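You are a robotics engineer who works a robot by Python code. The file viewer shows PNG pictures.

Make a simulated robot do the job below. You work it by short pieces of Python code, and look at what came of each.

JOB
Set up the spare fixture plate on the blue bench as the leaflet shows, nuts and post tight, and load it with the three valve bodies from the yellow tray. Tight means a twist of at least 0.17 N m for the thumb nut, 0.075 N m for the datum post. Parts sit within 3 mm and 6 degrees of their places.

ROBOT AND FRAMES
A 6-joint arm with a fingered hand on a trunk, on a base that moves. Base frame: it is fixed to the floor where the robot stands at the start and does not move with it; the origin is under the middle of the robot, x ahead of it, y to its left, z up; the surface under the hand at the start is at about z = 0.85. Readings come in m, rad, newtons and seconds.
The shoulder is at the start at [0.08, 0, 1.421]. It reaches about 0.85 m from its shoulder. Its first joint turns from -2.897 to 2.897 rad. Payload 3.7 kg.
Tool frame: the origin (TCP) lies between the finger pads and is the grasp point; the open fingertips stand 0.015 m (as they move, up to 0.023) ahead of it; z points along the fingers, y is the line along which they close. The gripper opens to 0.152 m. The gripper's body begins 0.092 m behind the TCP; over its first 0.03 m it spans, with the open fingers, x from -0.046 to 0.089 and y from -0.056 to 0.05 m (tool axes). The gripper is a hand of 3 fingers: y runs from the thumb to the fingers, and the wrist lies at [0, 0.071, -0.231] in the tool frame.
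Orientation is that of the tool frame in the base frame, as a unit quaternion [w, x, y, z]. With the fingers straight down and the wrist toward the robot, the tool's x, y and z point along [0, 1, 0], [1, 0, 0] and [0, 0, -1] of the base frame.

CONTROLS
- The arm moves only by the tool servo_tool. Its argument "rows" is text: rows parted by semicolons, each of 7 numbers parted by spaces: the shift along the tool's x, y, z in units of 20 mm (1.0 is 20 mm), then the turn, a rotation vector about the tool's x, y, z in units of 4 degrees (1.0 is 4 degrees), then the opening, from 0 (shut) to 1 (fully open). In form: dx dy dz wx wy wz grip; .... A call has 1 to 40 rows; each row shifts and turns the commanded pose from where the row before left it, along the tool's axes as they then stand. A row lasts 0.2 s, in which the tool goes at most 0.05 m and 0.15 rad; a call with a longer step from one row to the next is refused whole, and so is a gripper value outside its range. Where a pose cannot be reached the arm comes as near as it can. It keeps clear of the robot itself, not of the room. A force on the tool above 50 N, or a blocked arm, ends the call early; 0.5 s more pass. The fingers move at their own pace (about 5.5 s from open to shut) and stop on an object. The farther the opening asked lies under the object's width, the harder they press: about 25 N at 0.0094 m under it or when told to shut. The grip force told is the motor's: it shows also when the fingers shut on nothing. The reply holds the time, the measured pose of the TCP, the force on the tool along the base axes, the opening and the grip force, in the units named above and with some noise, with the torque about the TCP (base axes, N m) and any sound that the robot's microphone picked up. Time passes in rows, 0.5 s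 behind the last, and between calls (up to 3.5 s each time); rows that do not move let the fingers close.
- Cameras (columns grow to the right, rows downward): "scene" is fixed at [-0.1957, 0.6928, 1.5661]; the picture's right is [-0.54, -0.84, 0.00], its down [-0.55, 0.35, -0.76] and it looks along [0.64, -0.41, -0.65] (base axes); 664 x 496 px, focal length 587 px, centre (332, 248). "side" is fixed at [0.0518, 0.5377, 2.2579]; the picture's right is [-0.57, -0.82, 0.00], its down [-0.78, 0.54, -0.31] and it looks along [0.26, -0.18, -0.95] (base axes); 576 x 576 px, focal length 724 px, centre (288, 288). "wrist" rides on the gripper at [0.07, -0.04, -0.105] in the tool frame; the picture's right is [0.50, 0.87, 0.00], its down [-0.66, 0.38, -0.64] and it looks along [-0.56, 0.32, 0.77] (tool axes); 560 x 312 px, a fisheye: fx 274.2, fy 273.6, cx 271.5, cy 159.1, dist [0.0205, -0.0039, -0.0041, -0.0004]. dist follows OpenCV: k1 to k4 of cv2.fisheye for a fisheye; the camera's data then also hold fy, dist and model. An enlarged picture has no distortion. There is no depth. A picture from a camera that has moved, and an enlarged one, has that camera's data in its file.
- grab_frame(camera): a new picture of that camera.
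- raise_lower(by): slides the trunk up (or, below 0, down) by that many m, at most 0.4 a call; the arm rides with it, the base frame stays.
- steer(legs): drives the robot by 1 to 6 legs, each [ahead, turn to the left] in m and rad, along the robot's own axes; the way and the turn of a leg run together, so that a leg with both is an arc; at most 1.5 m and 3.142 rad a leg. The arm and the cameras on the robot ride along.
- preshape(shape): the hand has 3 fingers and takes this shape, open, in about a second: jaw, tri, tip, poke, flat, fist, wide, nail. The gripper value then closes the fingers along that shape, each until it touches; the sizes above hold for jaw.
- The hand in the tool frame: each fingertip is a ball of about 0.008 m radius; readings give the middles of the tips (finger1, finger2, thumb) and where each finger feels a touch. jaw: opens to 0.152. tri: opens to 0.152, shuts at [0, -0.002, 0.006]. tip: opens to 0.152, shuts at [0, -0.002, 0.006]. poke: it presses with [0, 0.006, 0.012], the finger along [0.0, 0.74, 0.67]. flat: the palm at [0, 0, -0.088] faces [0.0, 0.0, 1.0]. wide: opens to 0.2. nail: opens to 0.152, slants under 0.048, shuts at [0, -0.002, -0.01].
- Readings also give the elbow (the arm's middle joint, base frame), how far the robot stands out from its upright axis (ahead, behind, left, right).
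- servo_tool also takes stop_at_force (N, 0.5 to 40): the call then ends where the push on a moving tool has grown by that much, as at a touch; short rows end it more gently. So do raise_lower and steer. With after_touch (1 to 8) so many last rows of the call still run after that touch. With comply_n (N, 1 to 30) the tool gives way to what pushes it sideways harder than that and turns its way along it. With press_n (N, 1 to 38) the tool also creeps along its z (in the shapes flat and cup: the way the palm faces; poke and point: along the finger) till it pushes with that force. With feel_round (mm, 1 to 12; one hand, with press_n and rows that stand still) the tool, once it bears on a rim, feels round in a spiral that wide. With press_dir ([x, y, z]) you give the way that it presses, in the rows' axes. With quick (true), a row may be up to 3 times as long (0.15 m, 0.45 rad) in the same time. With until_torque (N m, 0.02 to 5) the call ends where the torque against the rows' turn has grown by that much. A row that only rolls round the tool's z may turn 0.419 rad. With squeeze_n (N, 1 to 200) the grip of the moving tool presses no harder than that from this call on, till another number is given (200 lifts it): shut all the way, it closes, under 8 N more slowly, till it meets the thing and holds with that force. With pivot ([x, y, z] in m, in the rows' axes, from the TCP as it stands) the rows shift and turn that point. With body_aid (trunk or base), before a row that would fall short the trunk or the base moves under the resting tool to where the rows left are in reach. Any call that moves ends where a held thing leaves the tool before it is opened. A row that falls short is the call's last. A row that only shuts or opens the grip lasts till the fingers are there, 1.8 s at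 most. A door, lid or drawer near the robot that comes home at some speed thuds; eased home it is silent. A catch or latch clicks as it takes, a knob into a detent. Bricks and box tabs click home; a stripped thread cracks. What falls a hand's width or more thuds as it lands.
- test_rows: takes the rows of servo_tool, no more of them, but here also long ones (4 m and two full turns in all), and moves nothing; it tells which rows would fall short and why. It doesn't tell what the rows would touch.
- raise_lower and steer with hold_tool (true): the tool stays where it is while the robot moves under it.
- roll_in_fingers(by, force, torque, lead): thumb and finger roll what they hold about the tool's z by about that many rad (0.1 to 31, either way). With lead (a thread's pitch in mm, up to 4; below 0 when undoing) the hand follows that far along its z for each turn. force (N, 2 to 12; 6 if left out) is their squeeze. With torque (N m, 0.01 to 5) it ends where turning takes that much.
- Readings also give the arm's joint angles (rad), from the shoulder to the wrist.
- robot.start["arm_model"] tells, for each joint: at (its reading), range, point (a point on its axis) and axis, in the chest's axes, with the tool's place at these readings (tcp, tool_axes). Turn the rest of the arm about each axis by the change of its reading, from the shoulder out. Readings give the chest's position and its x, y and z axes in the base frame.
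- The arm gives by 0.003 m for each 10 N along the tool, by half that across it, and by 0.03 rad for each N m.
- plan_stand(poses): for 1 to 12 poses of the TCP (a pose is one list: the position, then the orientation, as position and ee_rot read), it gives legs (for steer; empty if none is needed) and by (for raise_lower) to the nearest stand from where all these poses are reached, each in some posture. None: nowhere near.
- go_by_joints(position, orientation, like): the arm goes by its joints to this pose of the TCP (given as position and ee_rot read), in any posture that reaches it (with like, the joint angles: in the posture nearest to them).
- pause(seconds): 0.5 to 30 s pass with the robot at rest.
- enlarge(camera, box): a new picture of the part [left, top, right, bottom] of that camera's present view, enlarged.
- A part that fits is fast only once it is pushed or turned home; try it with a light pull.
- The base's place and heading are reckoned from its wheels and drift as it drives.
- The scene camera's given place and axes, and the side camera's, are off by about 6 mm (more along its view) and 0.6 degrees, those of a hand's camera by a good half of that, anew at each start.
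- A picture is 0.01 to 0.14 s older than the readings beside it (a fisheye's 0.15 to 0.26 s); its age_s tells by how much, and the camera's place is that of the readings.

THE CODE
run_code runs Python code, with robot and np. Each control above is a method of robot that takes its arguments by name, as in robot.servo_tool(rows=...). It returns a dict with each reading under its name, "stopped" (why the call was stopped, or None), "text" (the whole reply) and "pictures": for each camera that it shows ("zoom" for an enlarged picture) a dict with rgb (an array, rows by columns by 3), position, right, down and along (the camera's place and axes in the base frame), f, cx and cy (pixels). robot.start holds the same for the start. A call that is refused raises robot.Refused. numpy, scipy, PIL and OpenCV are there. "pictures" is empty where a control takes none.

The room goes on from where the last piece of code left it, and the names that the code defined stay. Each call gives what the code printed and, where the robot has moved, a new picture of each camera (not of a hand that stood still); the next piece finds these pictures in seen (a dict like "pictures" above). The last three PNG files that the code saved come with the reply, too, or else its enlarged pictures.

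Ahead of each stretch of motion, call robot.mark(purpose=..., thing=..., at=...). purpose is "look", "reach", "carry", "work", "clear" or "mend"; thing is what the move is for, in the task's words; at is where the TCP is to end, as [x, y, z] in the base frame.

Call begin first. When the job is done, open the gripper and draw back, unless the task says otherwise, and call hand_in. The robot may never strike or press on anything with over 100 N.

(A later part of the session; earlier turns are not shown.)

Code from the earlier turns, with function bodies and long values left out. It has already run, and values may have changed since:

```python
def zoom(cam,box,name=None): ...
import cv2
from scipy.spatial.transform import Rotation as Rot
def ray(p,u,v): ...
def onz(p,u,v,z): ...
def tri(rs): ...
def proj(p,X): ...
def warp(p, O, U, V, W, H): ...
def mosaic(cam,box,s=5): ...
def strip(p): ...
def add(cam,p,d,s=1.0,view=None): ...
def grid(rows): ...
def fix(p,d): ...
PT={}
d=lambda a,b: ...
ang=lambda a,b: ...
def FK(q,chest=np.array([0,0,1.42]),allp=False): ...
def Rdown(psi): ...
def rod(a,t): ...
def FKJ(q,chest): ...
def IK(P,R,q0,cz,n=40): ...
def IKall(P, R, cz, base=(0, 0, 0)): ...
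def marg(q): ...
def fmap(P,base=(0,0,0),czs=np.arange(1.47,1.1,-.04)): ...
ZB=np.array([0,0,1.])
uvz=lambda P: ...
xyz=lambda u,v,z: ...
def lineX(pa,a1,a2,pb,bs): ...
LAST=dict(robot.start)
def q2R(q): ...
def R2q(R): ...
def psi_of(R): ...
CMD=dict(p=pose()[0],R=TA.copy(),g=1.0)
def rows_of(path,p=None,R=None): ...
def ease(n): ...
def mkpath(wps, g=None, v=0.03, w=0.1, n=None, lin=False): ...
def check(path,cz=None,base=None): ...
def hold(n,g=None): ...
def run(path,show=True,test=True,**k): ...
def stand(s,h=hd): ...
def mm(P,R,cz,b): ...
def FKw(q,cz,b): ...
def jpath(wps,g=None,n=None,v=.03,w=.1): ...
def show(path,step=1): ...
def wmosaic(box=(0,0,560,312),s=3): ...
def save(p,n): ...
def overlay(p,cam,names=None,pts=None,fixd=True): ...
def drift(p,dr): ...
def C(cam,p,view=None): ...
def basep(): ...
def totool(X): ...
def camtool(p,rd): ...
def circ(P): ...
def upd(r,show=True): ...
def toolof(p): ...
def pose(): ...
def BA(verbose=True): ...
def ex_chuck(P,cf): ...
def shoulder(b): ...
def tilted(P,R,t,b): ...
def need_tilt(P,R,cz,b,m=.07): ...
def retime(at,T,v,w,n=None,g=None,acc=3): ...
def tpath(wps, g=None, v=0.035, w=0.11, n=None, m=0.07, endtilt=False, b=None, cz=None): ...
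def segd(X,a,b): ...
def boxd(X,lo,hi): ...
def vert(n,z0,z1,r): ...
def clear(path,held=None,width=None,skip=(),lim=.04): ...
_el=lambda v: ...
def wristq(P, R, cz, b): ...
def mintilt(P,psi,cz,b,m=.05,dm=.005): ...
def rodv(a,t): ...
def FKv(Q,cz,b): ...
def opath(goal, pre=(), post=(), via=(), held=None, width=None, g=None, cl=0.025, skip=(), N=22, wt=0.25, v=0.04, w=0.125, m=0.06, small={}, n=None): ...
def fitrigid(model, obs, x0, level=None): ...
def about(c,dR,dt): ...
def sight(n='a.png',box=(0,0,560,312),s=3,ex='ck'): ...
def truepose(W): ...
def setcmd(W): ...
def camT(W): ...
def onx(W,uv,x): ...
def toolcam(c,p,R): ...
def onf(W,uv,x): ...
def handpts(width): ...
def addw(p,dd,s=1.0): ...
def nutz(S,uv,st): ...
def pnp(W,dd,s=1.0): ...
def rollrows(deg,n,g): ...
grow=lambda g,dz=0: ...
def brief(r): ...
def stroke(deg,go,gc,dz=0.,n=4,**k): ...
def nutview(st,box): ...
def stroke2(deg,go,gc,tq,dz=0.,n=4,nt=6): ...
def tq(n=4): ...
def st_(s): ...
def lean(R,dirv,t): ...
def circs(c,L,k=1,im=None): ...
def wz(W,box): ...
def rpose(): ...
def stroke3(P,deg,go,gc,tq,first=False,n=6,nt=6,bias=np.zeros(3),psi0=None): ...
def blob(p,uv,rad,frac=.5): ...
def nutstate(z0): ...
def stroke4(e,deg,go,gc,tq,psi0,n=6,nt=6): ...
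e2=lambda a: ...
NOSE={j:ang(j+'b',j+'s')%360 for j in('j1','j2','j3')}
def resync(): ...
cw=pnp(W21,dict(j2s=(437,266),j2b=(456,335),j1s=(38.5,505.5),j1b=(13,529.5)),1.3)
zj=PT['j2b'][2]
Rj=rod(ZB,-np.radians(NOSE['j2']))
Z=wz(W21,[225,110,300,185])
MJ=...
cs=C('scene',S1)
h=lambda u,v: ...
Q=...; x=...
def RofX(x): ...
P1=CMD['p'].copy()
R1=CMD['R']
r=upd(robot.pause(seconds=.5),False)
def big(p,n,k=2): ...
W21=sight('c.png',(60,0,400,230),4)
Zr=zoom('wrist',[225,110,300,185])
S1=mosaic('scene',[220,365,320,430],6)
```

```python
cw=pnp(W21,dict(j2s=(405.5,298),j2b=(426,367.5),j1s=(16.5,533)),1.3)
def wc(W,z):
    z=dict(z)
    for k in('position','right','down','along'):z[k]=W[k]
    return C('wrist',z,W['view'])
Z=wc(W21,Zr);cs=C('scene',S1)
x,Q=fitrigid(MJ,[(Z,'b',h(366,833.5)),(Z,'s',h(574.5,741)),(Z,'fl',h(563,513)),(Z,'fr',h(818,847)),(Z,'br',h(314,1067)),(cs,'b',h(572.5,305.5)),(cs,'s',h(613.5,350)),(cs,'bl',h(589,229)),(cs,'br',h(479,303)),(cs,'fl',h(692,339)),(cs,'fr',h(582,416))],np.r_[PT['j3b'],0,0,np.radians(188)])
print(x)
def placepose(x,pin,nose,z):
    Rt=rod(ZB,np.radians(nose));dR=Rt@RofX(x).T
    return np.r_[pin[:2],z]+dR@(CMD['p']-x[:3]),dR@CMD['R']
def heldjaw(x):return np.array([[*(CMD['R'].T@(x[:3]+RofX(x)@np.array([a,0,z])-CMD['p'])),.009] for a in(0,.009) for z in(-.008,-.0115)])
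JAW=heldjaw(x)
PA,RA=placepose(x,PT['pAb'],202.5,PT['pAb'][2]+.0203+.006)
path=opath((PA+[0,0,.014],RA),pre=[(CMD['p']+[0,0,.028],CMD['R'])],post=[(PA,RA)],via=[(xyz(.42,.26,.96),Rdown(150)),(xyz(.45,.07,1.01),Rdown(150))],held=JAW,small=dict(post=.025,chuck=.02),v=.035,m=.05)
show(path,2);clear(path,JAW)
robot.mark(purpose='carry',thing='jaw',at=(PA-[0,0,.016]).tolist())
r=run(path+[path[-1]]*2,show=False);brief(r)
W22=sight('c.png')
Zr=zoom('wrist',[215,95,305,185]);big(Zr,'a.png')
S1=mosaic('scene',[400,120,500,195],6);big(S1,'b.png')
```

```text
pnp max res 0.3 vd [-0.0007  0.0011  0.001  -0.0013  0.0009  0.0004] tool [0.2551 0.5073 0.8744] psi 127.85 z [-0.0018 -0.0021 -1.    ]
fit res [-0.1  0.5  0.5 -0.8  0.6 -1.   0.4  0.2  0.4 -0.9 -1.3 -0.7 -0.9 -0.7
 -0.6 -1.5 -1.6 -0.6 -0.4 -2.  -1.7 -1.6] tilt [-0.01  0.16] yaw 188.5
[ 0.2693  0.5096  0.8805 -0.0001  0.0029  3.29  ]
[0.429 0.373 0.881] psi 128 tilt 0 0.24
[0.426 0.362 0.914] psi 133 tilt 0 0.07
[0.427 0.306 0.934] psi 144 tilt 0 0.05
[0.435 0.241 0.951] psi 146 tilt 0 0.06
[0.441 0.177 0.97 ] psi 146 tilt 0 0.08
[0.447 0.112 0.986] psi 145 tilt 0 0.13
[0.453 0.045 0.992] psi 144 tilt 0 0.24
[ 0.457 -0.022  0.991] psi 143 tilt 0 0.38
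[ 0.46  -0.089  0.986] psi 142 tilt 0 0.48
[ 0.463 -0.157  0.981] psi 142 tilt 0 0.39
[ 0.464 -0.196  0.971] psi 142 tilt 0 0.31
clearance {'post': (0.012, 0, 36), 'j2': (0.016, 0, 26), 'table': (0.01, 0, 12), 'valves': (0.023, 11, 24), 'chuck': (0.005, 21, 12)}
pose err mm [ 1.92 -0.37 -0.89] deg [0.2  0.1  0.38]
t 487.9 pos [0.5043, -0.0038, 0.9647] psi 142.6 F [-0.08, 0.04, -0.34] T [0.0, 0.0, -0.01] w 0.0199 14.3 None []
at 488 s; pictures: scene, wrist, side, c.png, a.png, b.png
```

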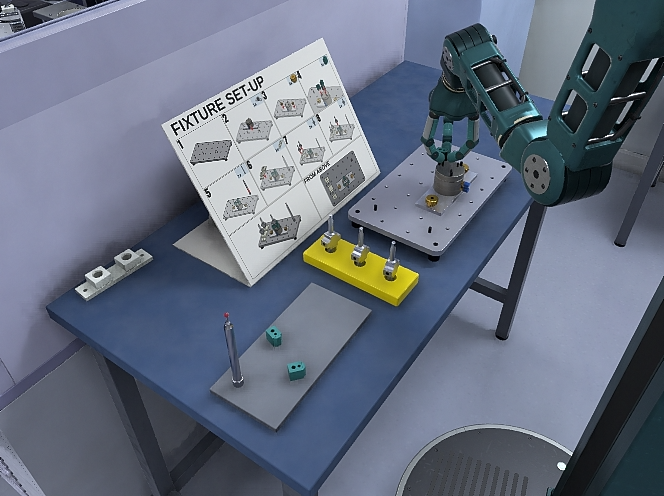

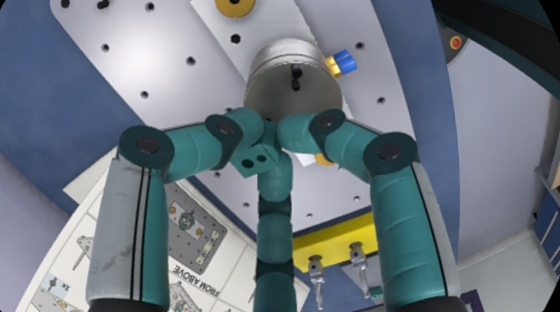

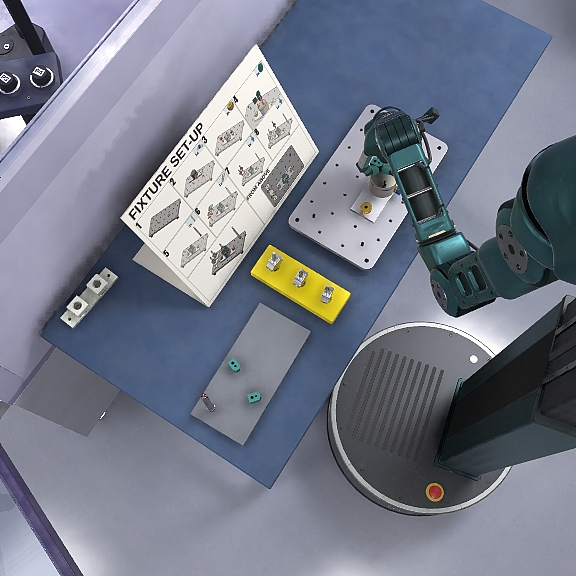

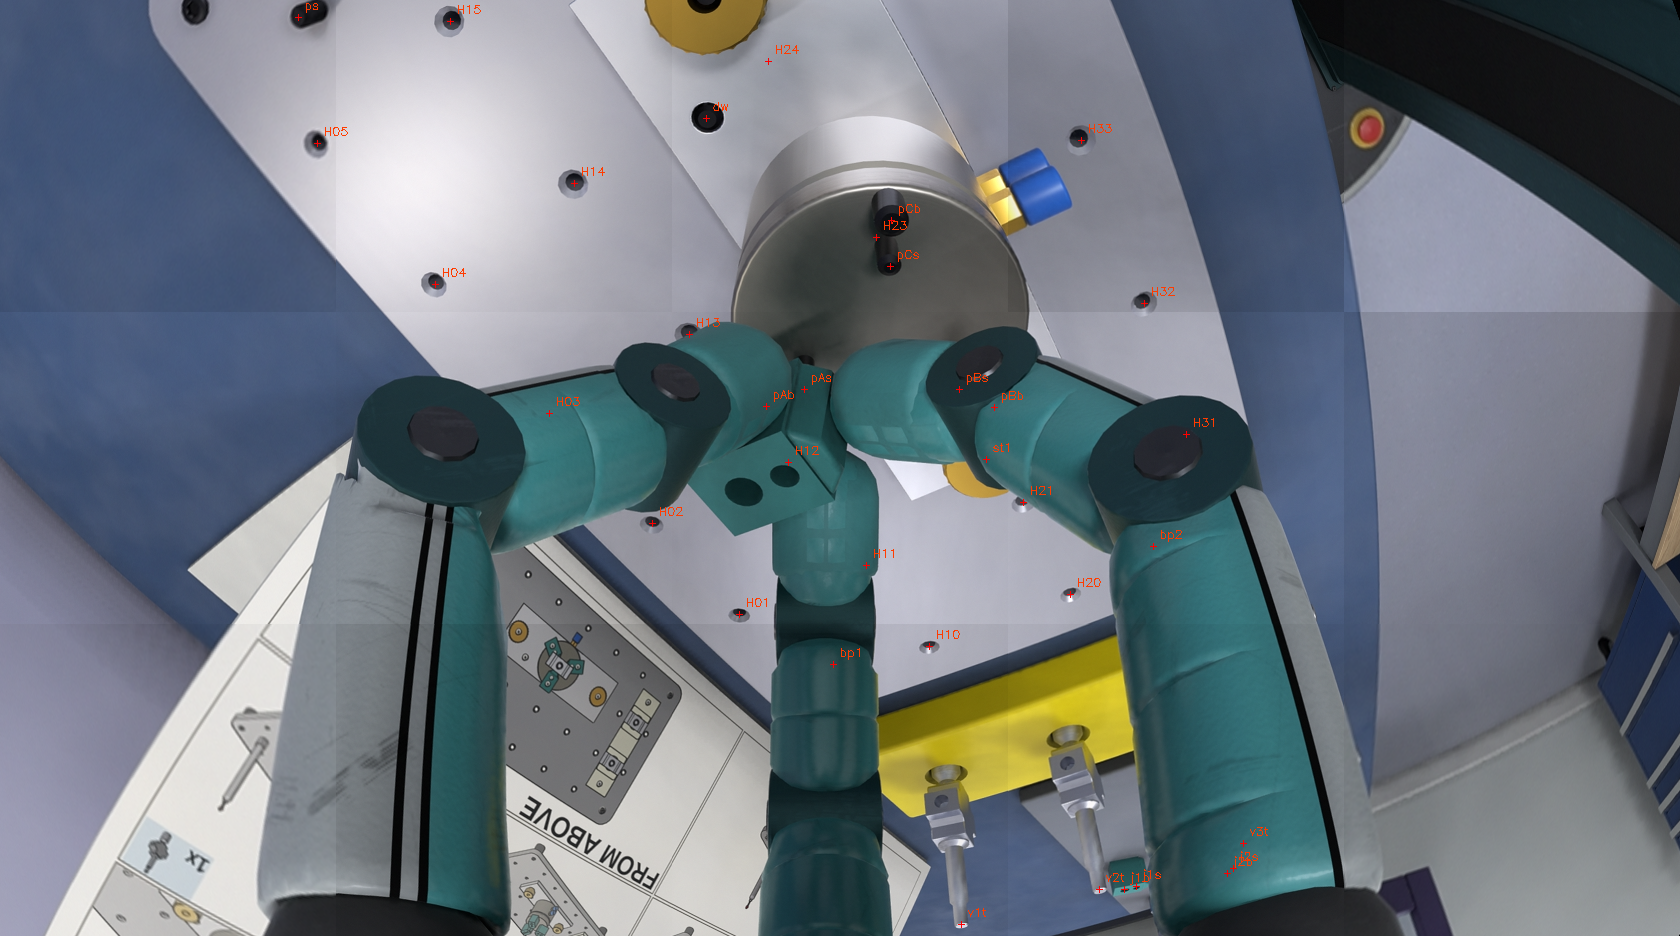

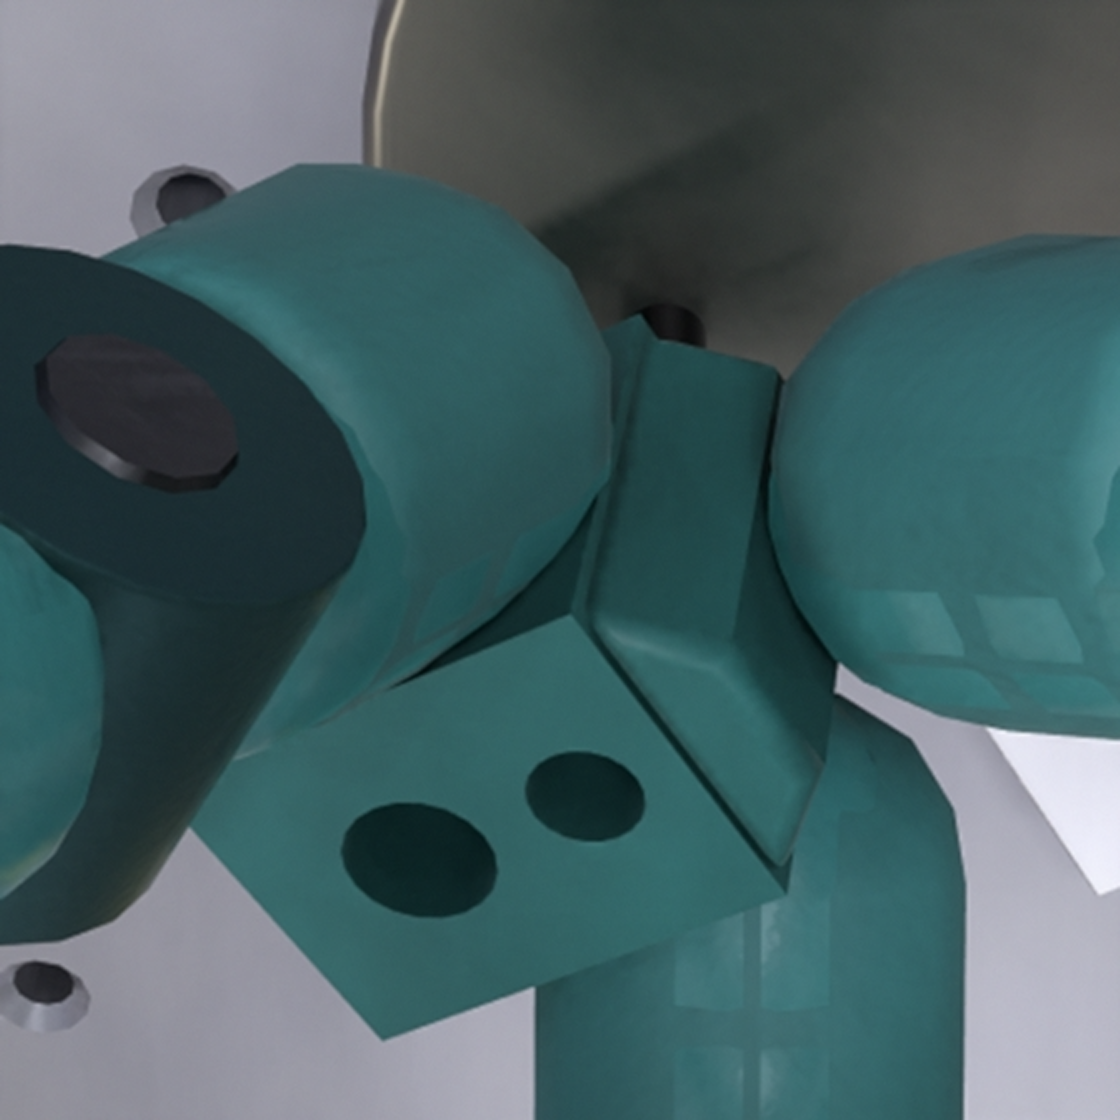

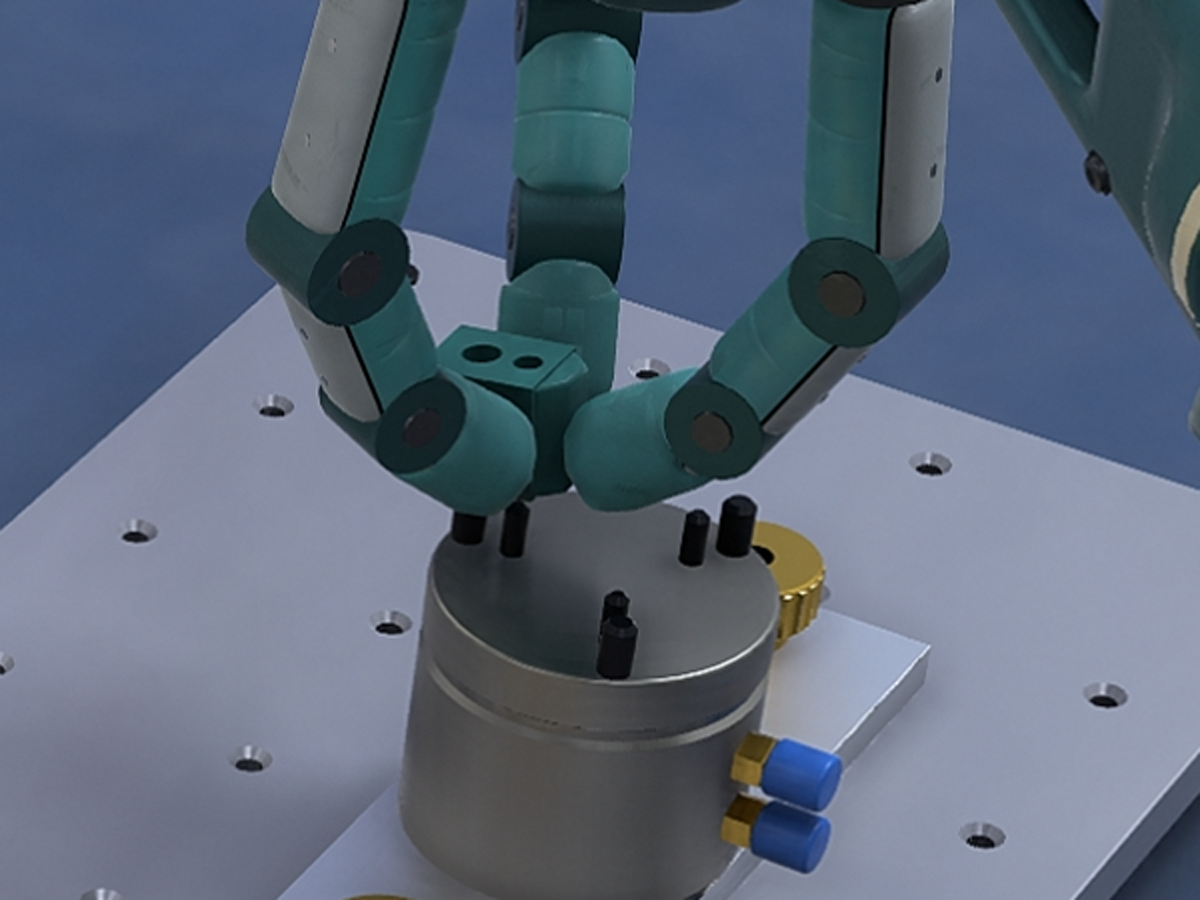

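```python
cw=pnp(W22,dict(H15=(449.5,21),H05=(316,143.5),H14=(573,184),H04=(433.5,284.5),H33=(1081,140),H32=(1144,303.5),H02=(651.5,524),H01=(738.5,615),H10=(929,647.5),H20=(1070.5,595.5),v1t=(961,924)))
Z=wc(W22,Zr);cs=C('scene',S1)
x,Q=fitrigid(MJ,[(Z,'b',h(419.5,859.5)),(Z,'s',h(585.5,796)),(Z,'fl',h(572,614)),(Z,'fr',h(787,894)),(Z,'br',h(384,1040)),(Z,'fl0',h(639,315)),(cs,'b',h(481.5,353)),(cs,'s',h(528,361.5)),(cs,'bl',h(461,325)),(cs,'fl',h(577,346)),(cs,'fr',h(534,388))],np.r_[PT['pAb']+[0,0,.026],0,0,np.radians(202)])
print((Q['b0']-PT['pAb'])*1000,(Q['s0']-PT['pAs'])*1000)
PA,RA=placepose(x,PT['pAb'],202.5,PT['pAb'][2]+.0203+.002)
print(PA-CMD['p'],mm(PA,RA,1.475,basep()))
print('tips when seated',[ (PA-[0,0,.012]+RA@np.array(t)) for t in LAST['fingertips']])
print('chuck top',tri([ray(cs,733,548),(PT['pCb'],ZB)]),tri([ray(cs,615,669),(PT['pBb'],ZB)]))
```

```text
pnp max res 0.8 vd [ 0.0001 -0.0001  0.0003  0.0003  0.0002  0.0001] tool [ 0.5057 -0.0056  0.9632] psi 142.23 z [-0.0005  0.0015 -1.    ]
fit res [-0.7  1.1  0.2  0.2 -0.6 -0.8  0.4  0.6 -0.4  1.2  0.9 -2.1  0.1  0.2
  0.3  0.9  0.1 -0.6 -0.3  0.9 -0.6  1. ] tilt [-0.93  6.65] yaw 203.84
[ 0.0422 -0.5808  3.6662] [ 0.1745 -0.8712  4.6246]
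[-0.0019  0.0007 -0.0032]  0.37
tips when seated [array([ 0.4945, -0.0083,  0.9426]), array([0.5069, 0.0088, 0.9449]), array([ 0.5167, -0.015 ,  0.9438])]
chuck top (array([ 0.4377, -0.0718,  0.8614]), [0.0657, 0.0657]) (array([ 0.4289, -0.029 ,  0.8317]), [0.0575, 0.0575])
at 488 s; pictures: none, as the robot has not moved
```

```python
print('chuck top',tri([ray(cs,*h(733,548)),(PT['pCb'],ZB)]),tri([ray(cs,*h(615,669)),(PT['pBb'],ZB)]))
Tj=(CMD['R'].T@(x[:3]-CMD['p']),CMD['R'].T@RofX(x))
path=mkpath([(PA,RA)],n=4)
r=run(path+[path[-1]]*2,show=False);brief(r)
W22=sight('c.png')
Zr=zoom('wrist',[215,95,305,185]);big(Zr,'a.png')
S1=mosaic('scene',[400,120,500,195],6);big(S1,'b.png')
```

```text
chuck top (array([ 0.4911, -0.0337,  0.9352]), [0.0001, 0.0001]) (array([0.4748, 0.0056, 0.9355]), [0.0001, 0.0001])
pose err mm [-1.37 -0.08  1.27] deg [-0.12 -0.12 -0.26]
t 489.6 pos [0.5005, -0.0028, 0.9603] psi 140.7 F [0.1, -0.28, 0.13] T [-0.02, 0.02, -0.01] w 0.0194 14.0 None []
at 490 s; pictures: scene, wrist, side, c.png, a.png, b.png
```

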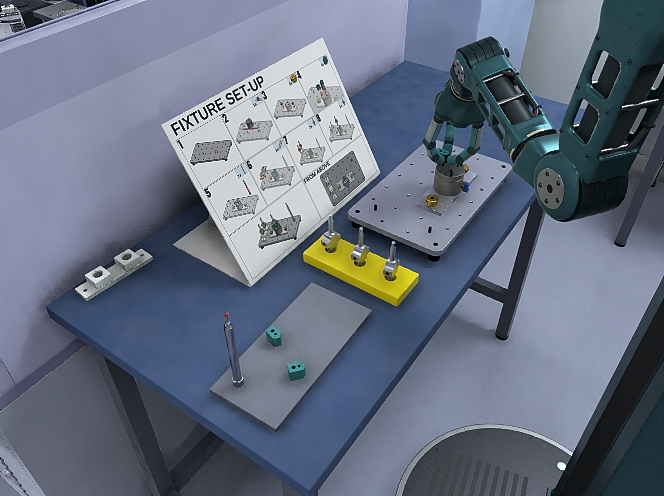

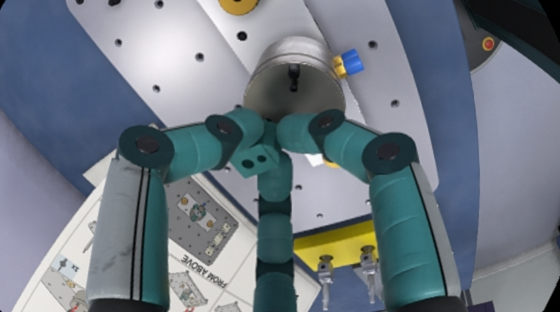

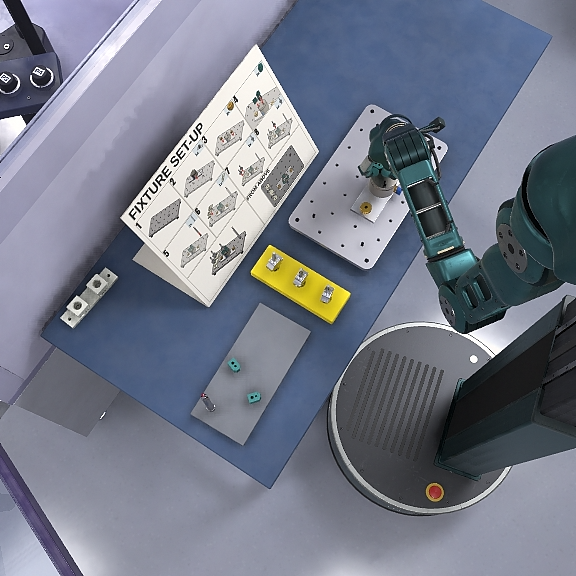

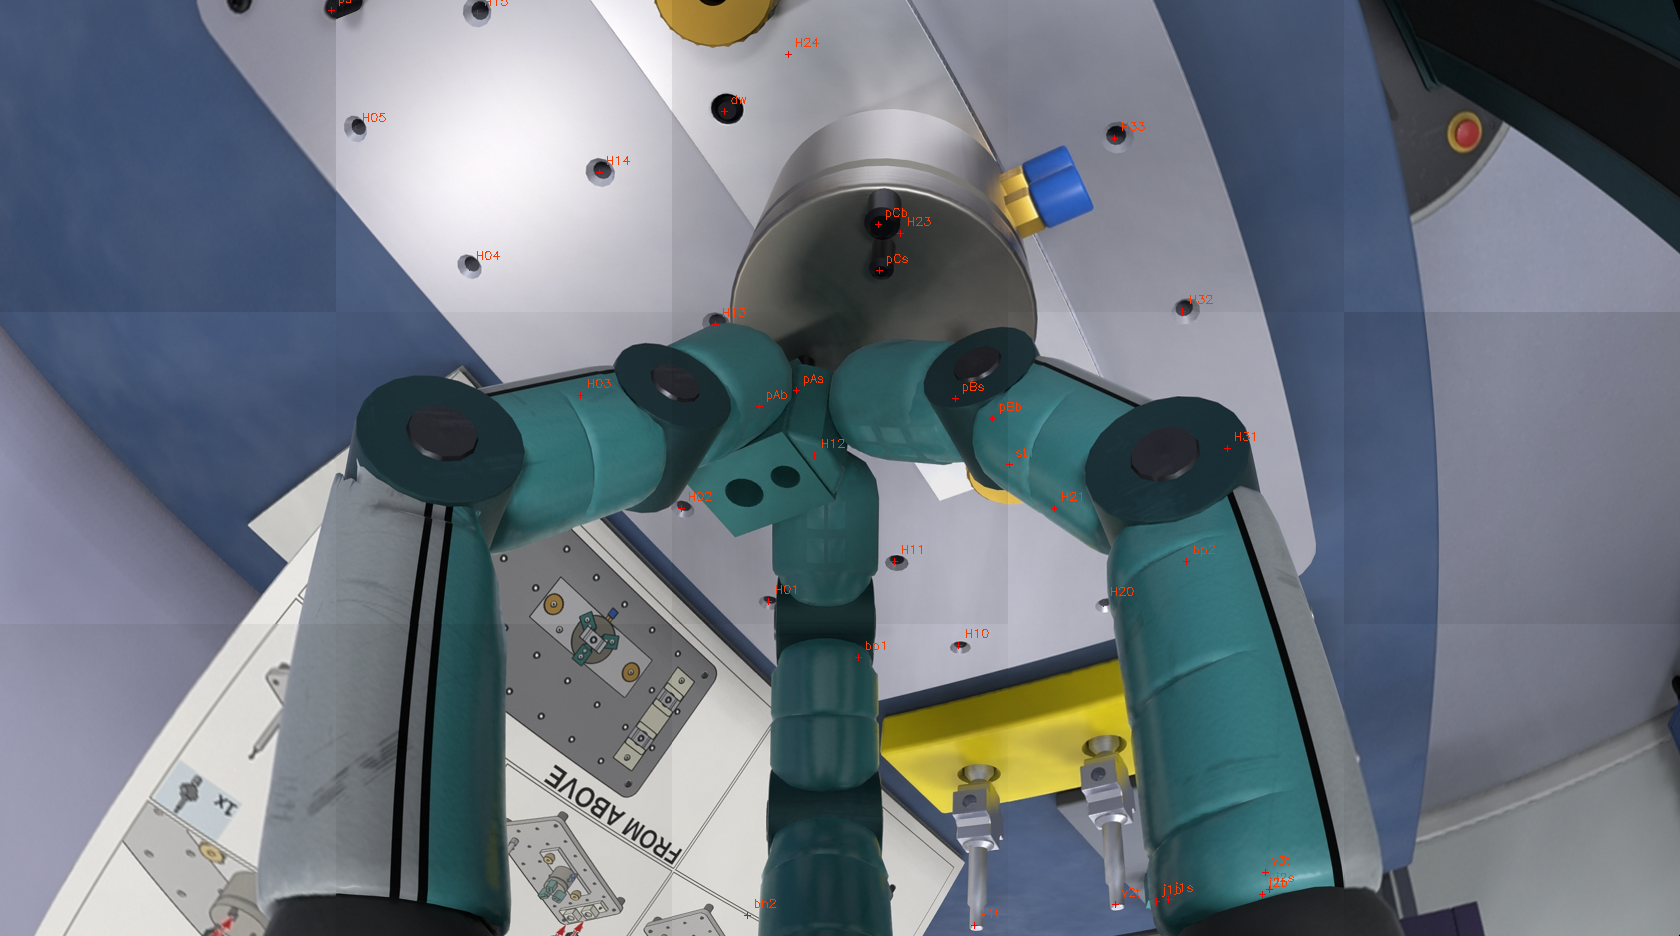

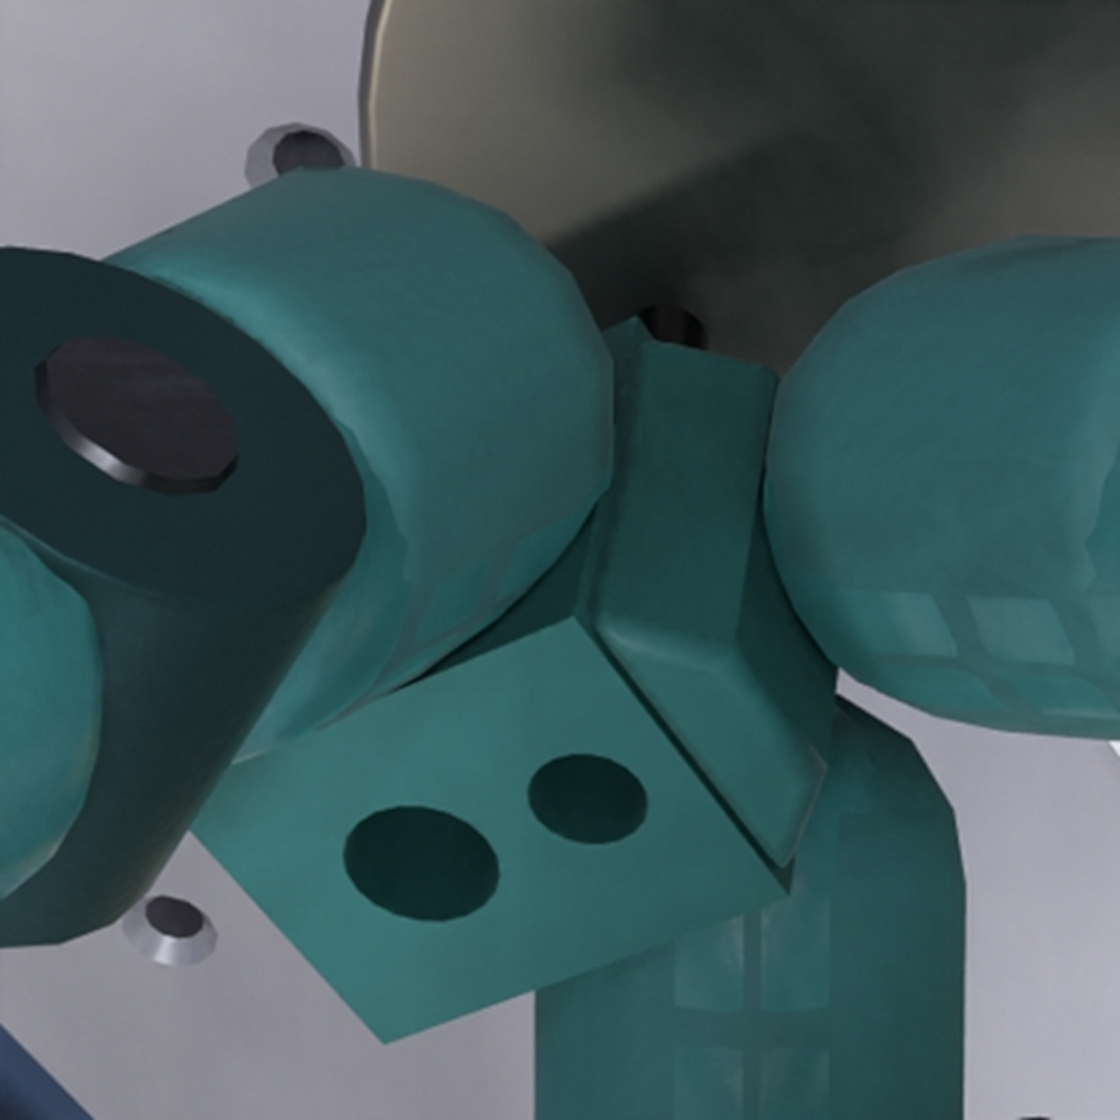

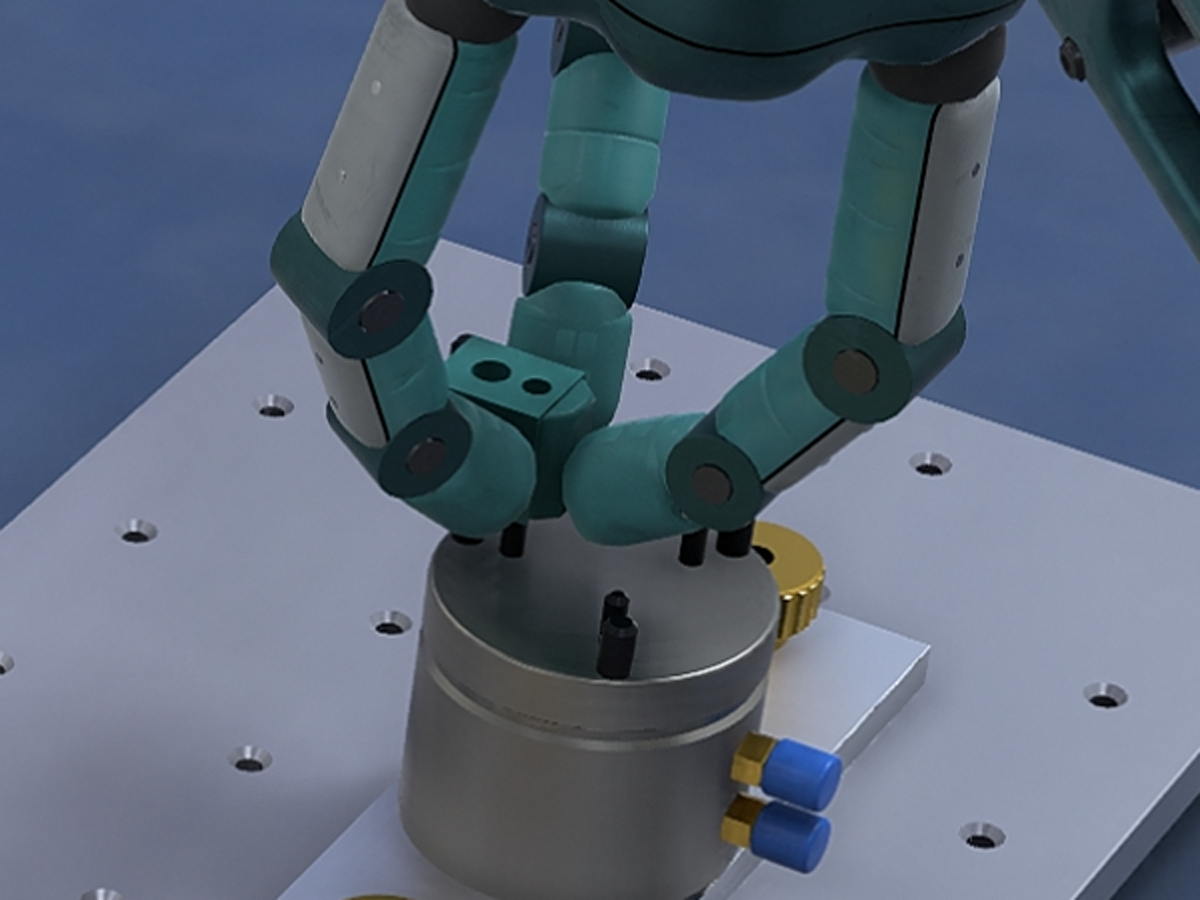

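```python
cw=pnp(W22,dict(H15=(478,11),H05=(355.5,128),H14=(600,172),H04=(469.5,266),H33=(1118,137),H32=(1186.5,310.5),H02=(683,509.5),H11=(896.5,563),H10=(960,647.5),v1t=(976.5,927)))
Z=wc(W22,Zr);cs=C('scene',S1)
x,Q=fitrigid(MJ,[(Z,'b',h(421.5,863)),(Z,'s',h(588,798.5)),(Z,'fl',h(575,617)),(Z,'fr',h(790,895)),(Z,'br',h(385,1044)),(Z,'fl0',h(637,317)),(cs,'b',h(490.5,370.5)),(cs,'s',h(536.5,386)),(cs,'bl',h(471,335)),(cs,'fl',h(586,374)),(cs,'fr',h(542,418))],x)
eb=(Q['b0']-PT['pAb']+Q['s0']-PT['pAs'])/2;print((Q['b0']-PT['pAb'])*1000,(Q['s0']-PT['pAs'])*1000)
def down(P1,R1,dist,step=.0012,g=None):return [(P1-[0,0,z_],R1,CMD['g'] if g is None else g) for z_ in np.linspace(0,dist,int(np.ceil(dist/step))+1)]
if np.linalg.norm(eb[:2])<.002:
    P1=CMD['p']-eb*[1,1,0];z0=LAST['position'][2]
    r=run(down(P1,CMD['R'],eb[2]+.009+.002),stop_at_force=4);print(z0-r['position'][2],'expected',eb[2]+.009)
    r=upd(robot.pause(seconds=.5),False);brief(r)
W22=sight('c.png')
Zr=zoom('wrist',[215,95,305,185]);big(Zr,'a.png')
S1=mosaic('scene',[400,120,500,195],6);big(S1,'b.png')
```

```text
pnp max res 0.7 vd [-0.0004  0.0001  0.0012  0.0009 -0.0003 -0.0001] tool [ 0.5031 -0.0044  0.9605] psi 140.43 z [ 0.118   0.0115 -0.9929]
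fit res [-0.4  0.9  0.5 -0.1 -0.2 -1.2  0.3  0.4  0.   0.9  0.7 -1.8 -0.6 -0.4
 -0.7  0.   0.1 -1.  -1.1 -0.7 -2.4 -0.2] tilt [-0.18 -0.8 ] yaw 202.12
[-0.4694  0.6052  2.4525] [-0.4843  0.5311  2.405 ]
t: 493.0
position: [0.5032, -0.0018, 0.9487]
wrist_force: [0.1, 0.0, -0.2]
torque: [-0.01, -0.04, 0.0]
grip_width: 0.0187
grip_force: 16.2
shape: tip
fingertips: [[0.0081, 0.0049, 0.0038], [-0.012, 0.007, 0.0046], [0.0001, -0.016, 0.0056]]
touch: [[0.0019, 0.0009, 0.0051], [-0.0095, 0.0029, 0.0039], [-0.0025, -0.0116, 0.0055]]
joint angles: [0.824, -0.033, 0.0, 1.885, -0.298, -1.121, -2.611]
joints allow a turn about the tool's z of: [1.396, -0.175]
trunk travel left (down, up): [-0.836, 0.004]
stopped in row 13: the force on the tool changed by as much as was asked; the commanded pose now lies on the row's line, as far along as the tool got
pose err mm [-0.88 -1.17  1.7 ] deg [ 0.09 -0.14  0.08]
STOPPED stopped in row 13: the force on the tool changed by as much as was asked; the commanded pose now lies on the row's line, as far along as the tool got
0.011600000000000055 expected 0.011428759635688892
t 493.5 pos [0.5034, -0.0017, 0.9487] psi 140.7 F [-0.2, 0.46, 0.79] T [0.03, 0.01, -0.04] w 0.019 13.2 None []
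at 494 s; pictures: scene, wrist, side, c.png, a.png, b.png
```

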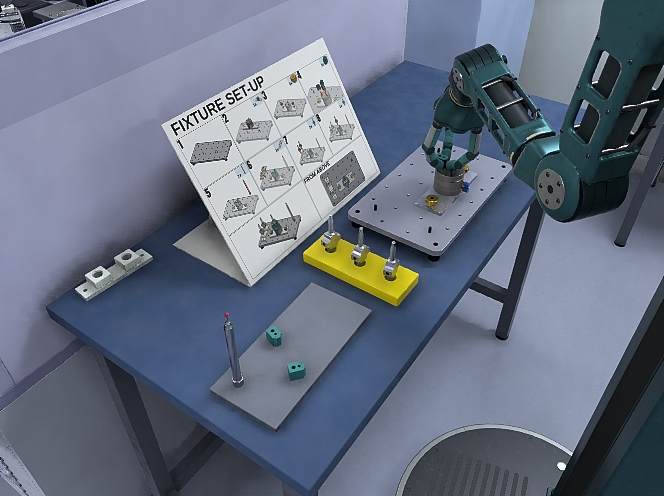

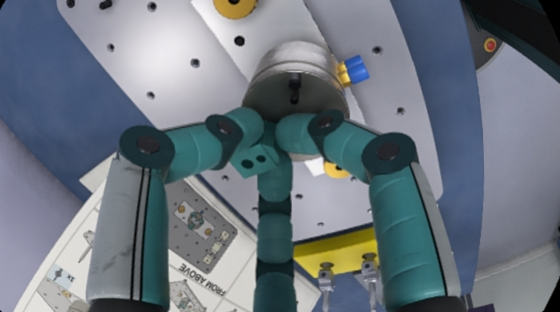

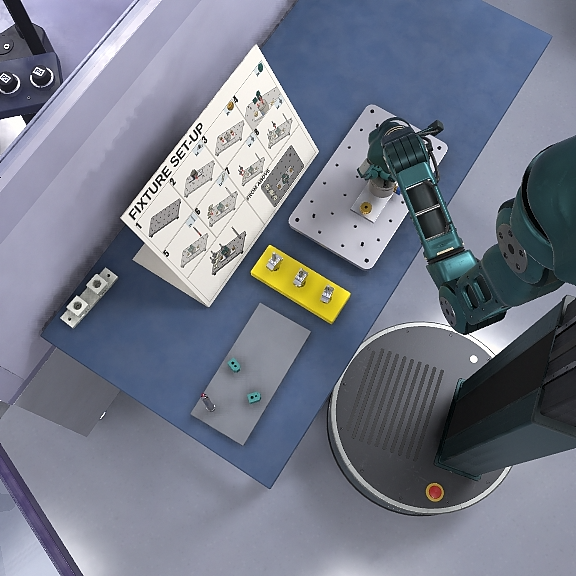

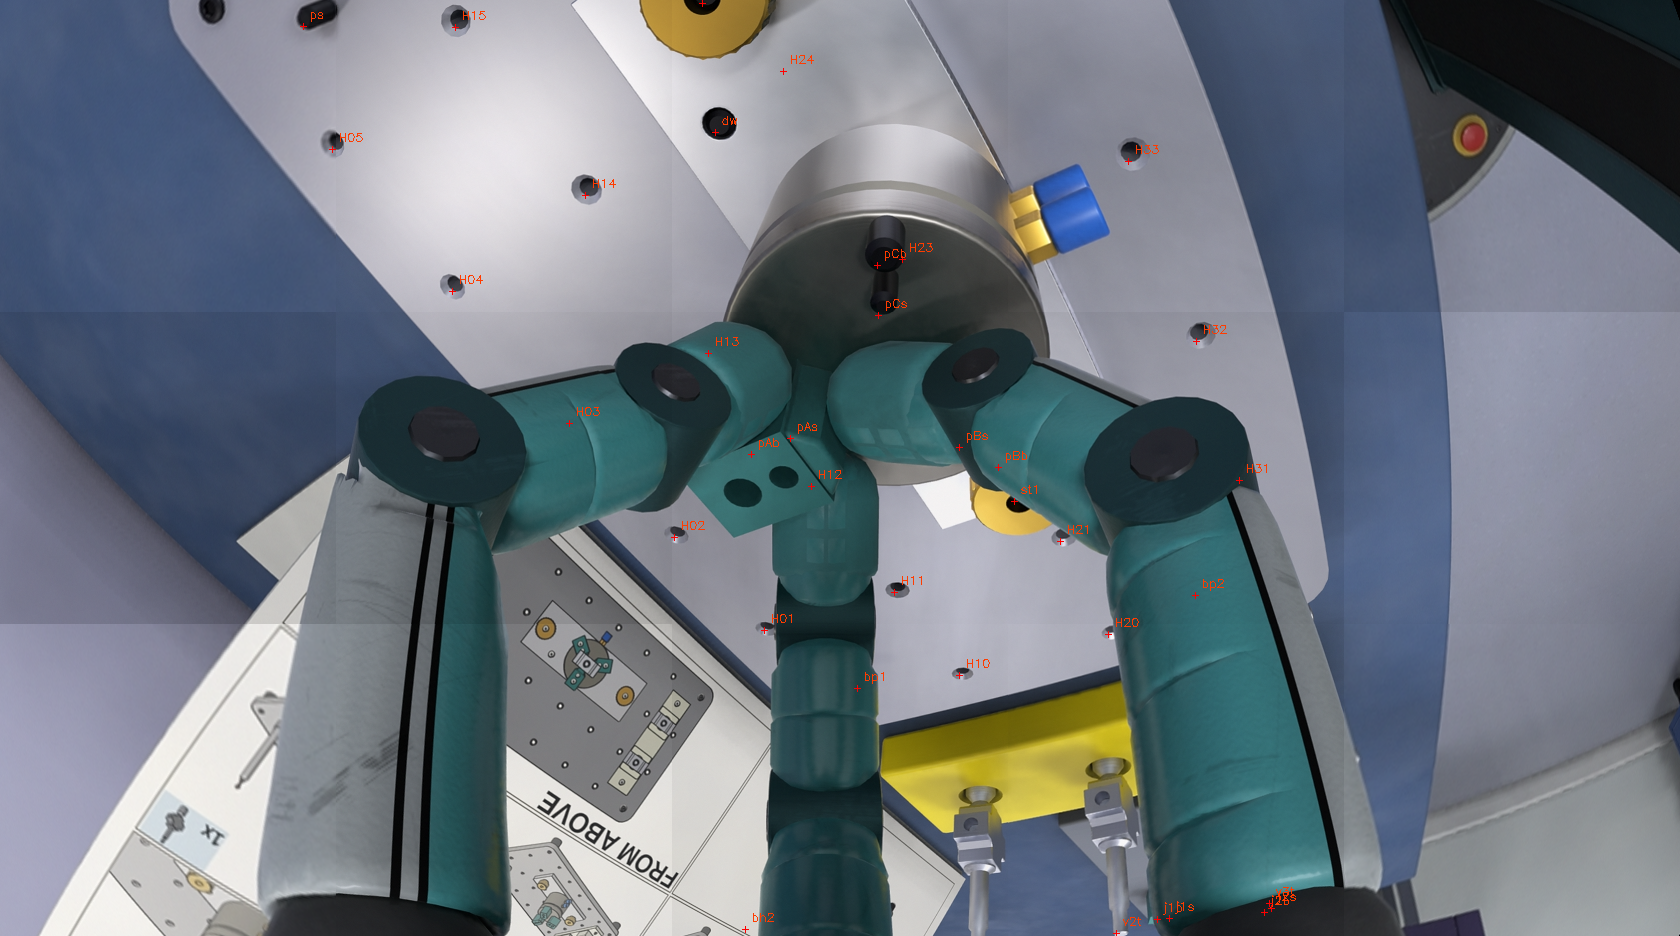

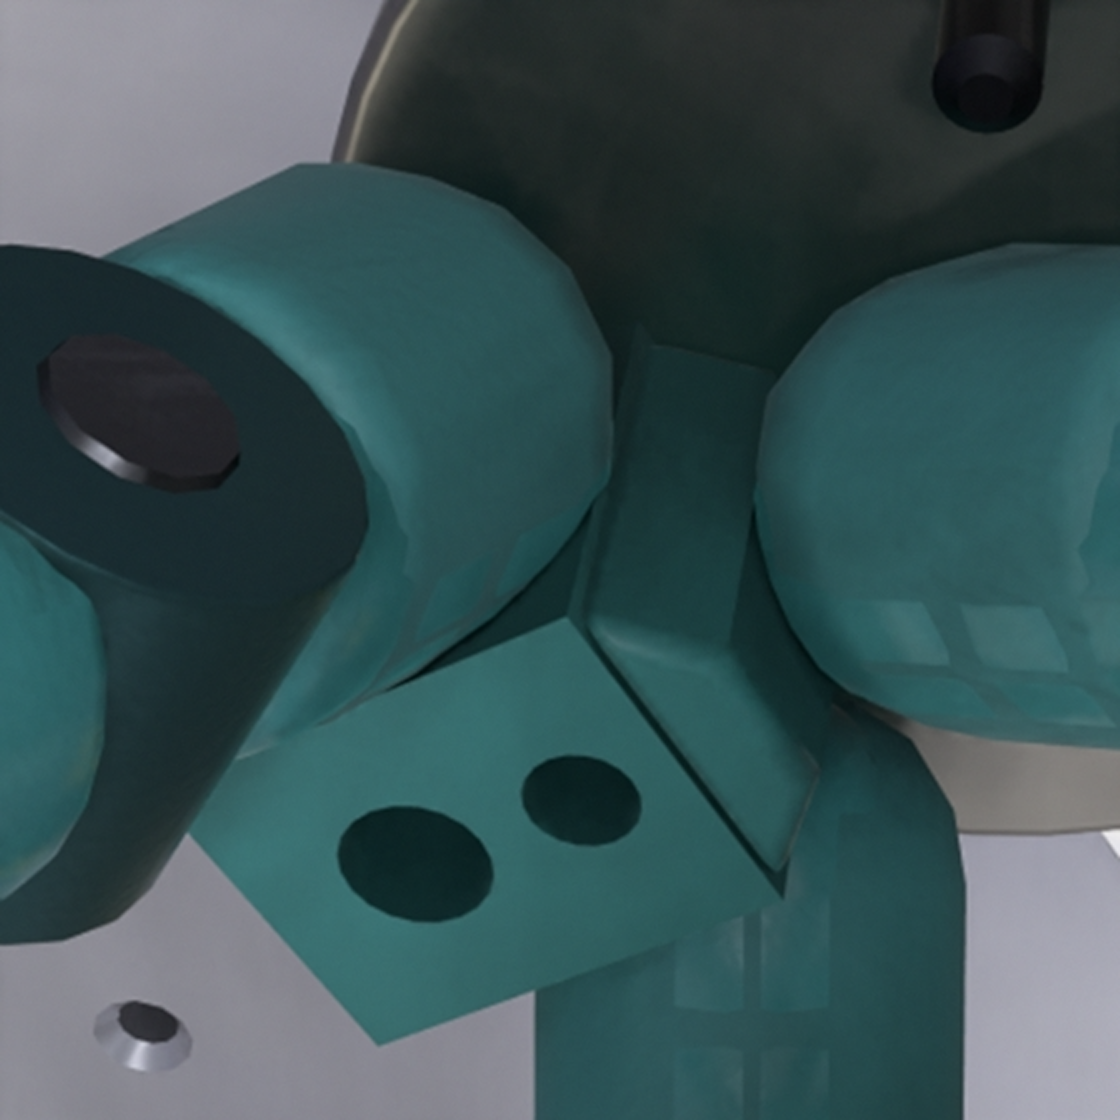

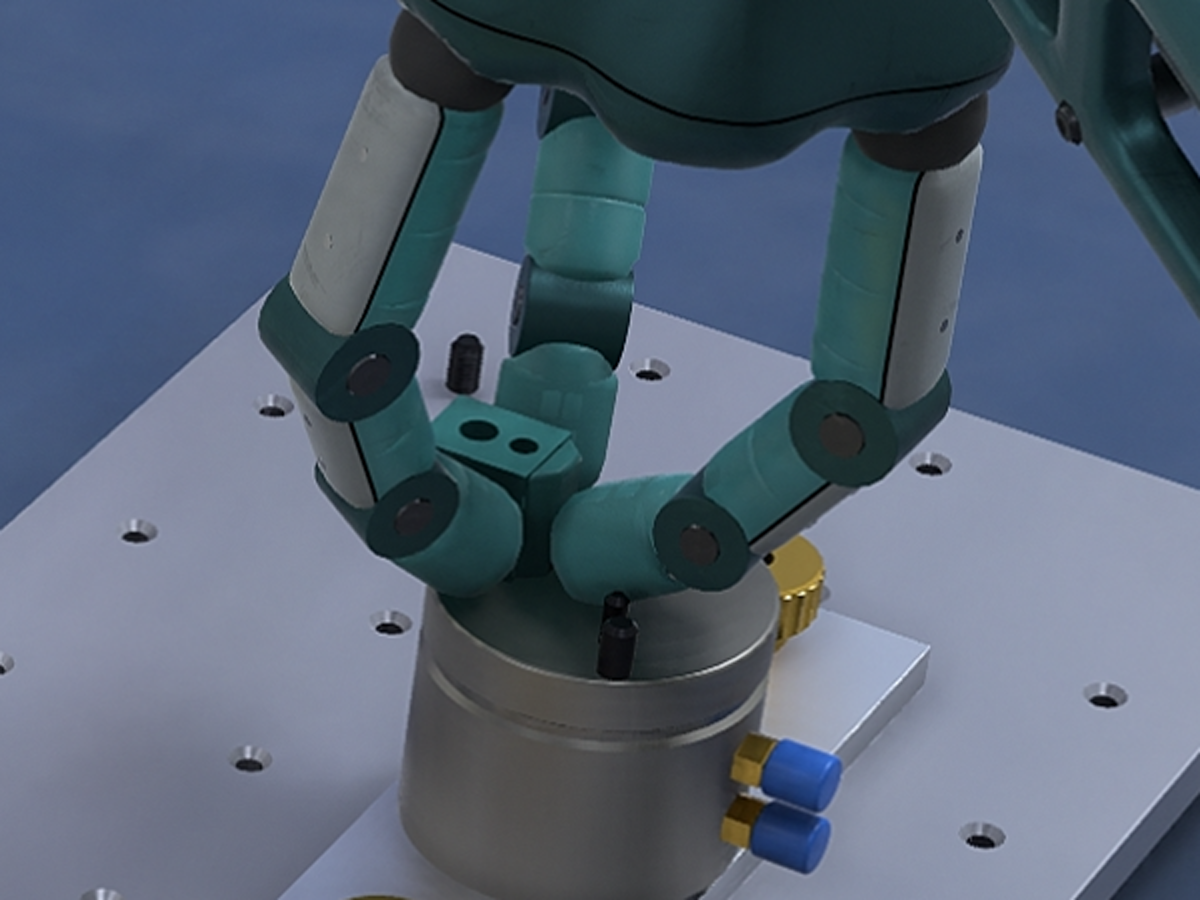

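```python
import inspect
W=wmosaic((100,40,460,312),3);save(W,'a.png')
sc_=robot.grab_frame(camera='scene')['pictures']['scene'];big(sc_,'b.png')
sd_=robot.grab_frame(camera='side')['pictures']['side'];big(sd_,'c.png')
print(LAST['text'])
```

```text
t: 493.5
position: [0.5034, -0.0017, 0.9487]
ee_rot: [0.057, -0.429, 0.901, -0.02]
wrist_force: [0.1, -1.0, 1.3]
mean force: [-0.2, 0.46, 0.79]
torque: [0.03, 0.01, -0.04]
grip_width: 0.019
grip_force: 13.2
shape: tip
fingertips: [[0.0092, 0.0044, 0.0037], [-0.012, 0.007, 0.0046], [0.0001, -0.016, 0.0056]]
touch: [[0.0014, 0.002, 0.0045], [-0.0096, 0.0022, 0.0041], [-0.0023, -0.0121, 0.0049]]
joint angles: [0.824, -0.033, 0.0, 1.885, -0.298, -1.121, -2.611]
elbow: [0.1644, 0.0927, 1.1354]
trunk travel left (down, up): [-0.836, 0.004]
robot x, y, heading: [0.0755, 0.0512, 0.612]
stands out: [0.362, 0.268, 0.304, 0.365]
chest position: [0.0767, 0.0541, 1.476]
chest axes: [[0.8177, 0.5756, 0.0001], [-0.5756, 0.8177, -0.0001], [-0.0002, 0.0, 1.0]]
at 494 s; pictures: a.png, b.png, c.png
```

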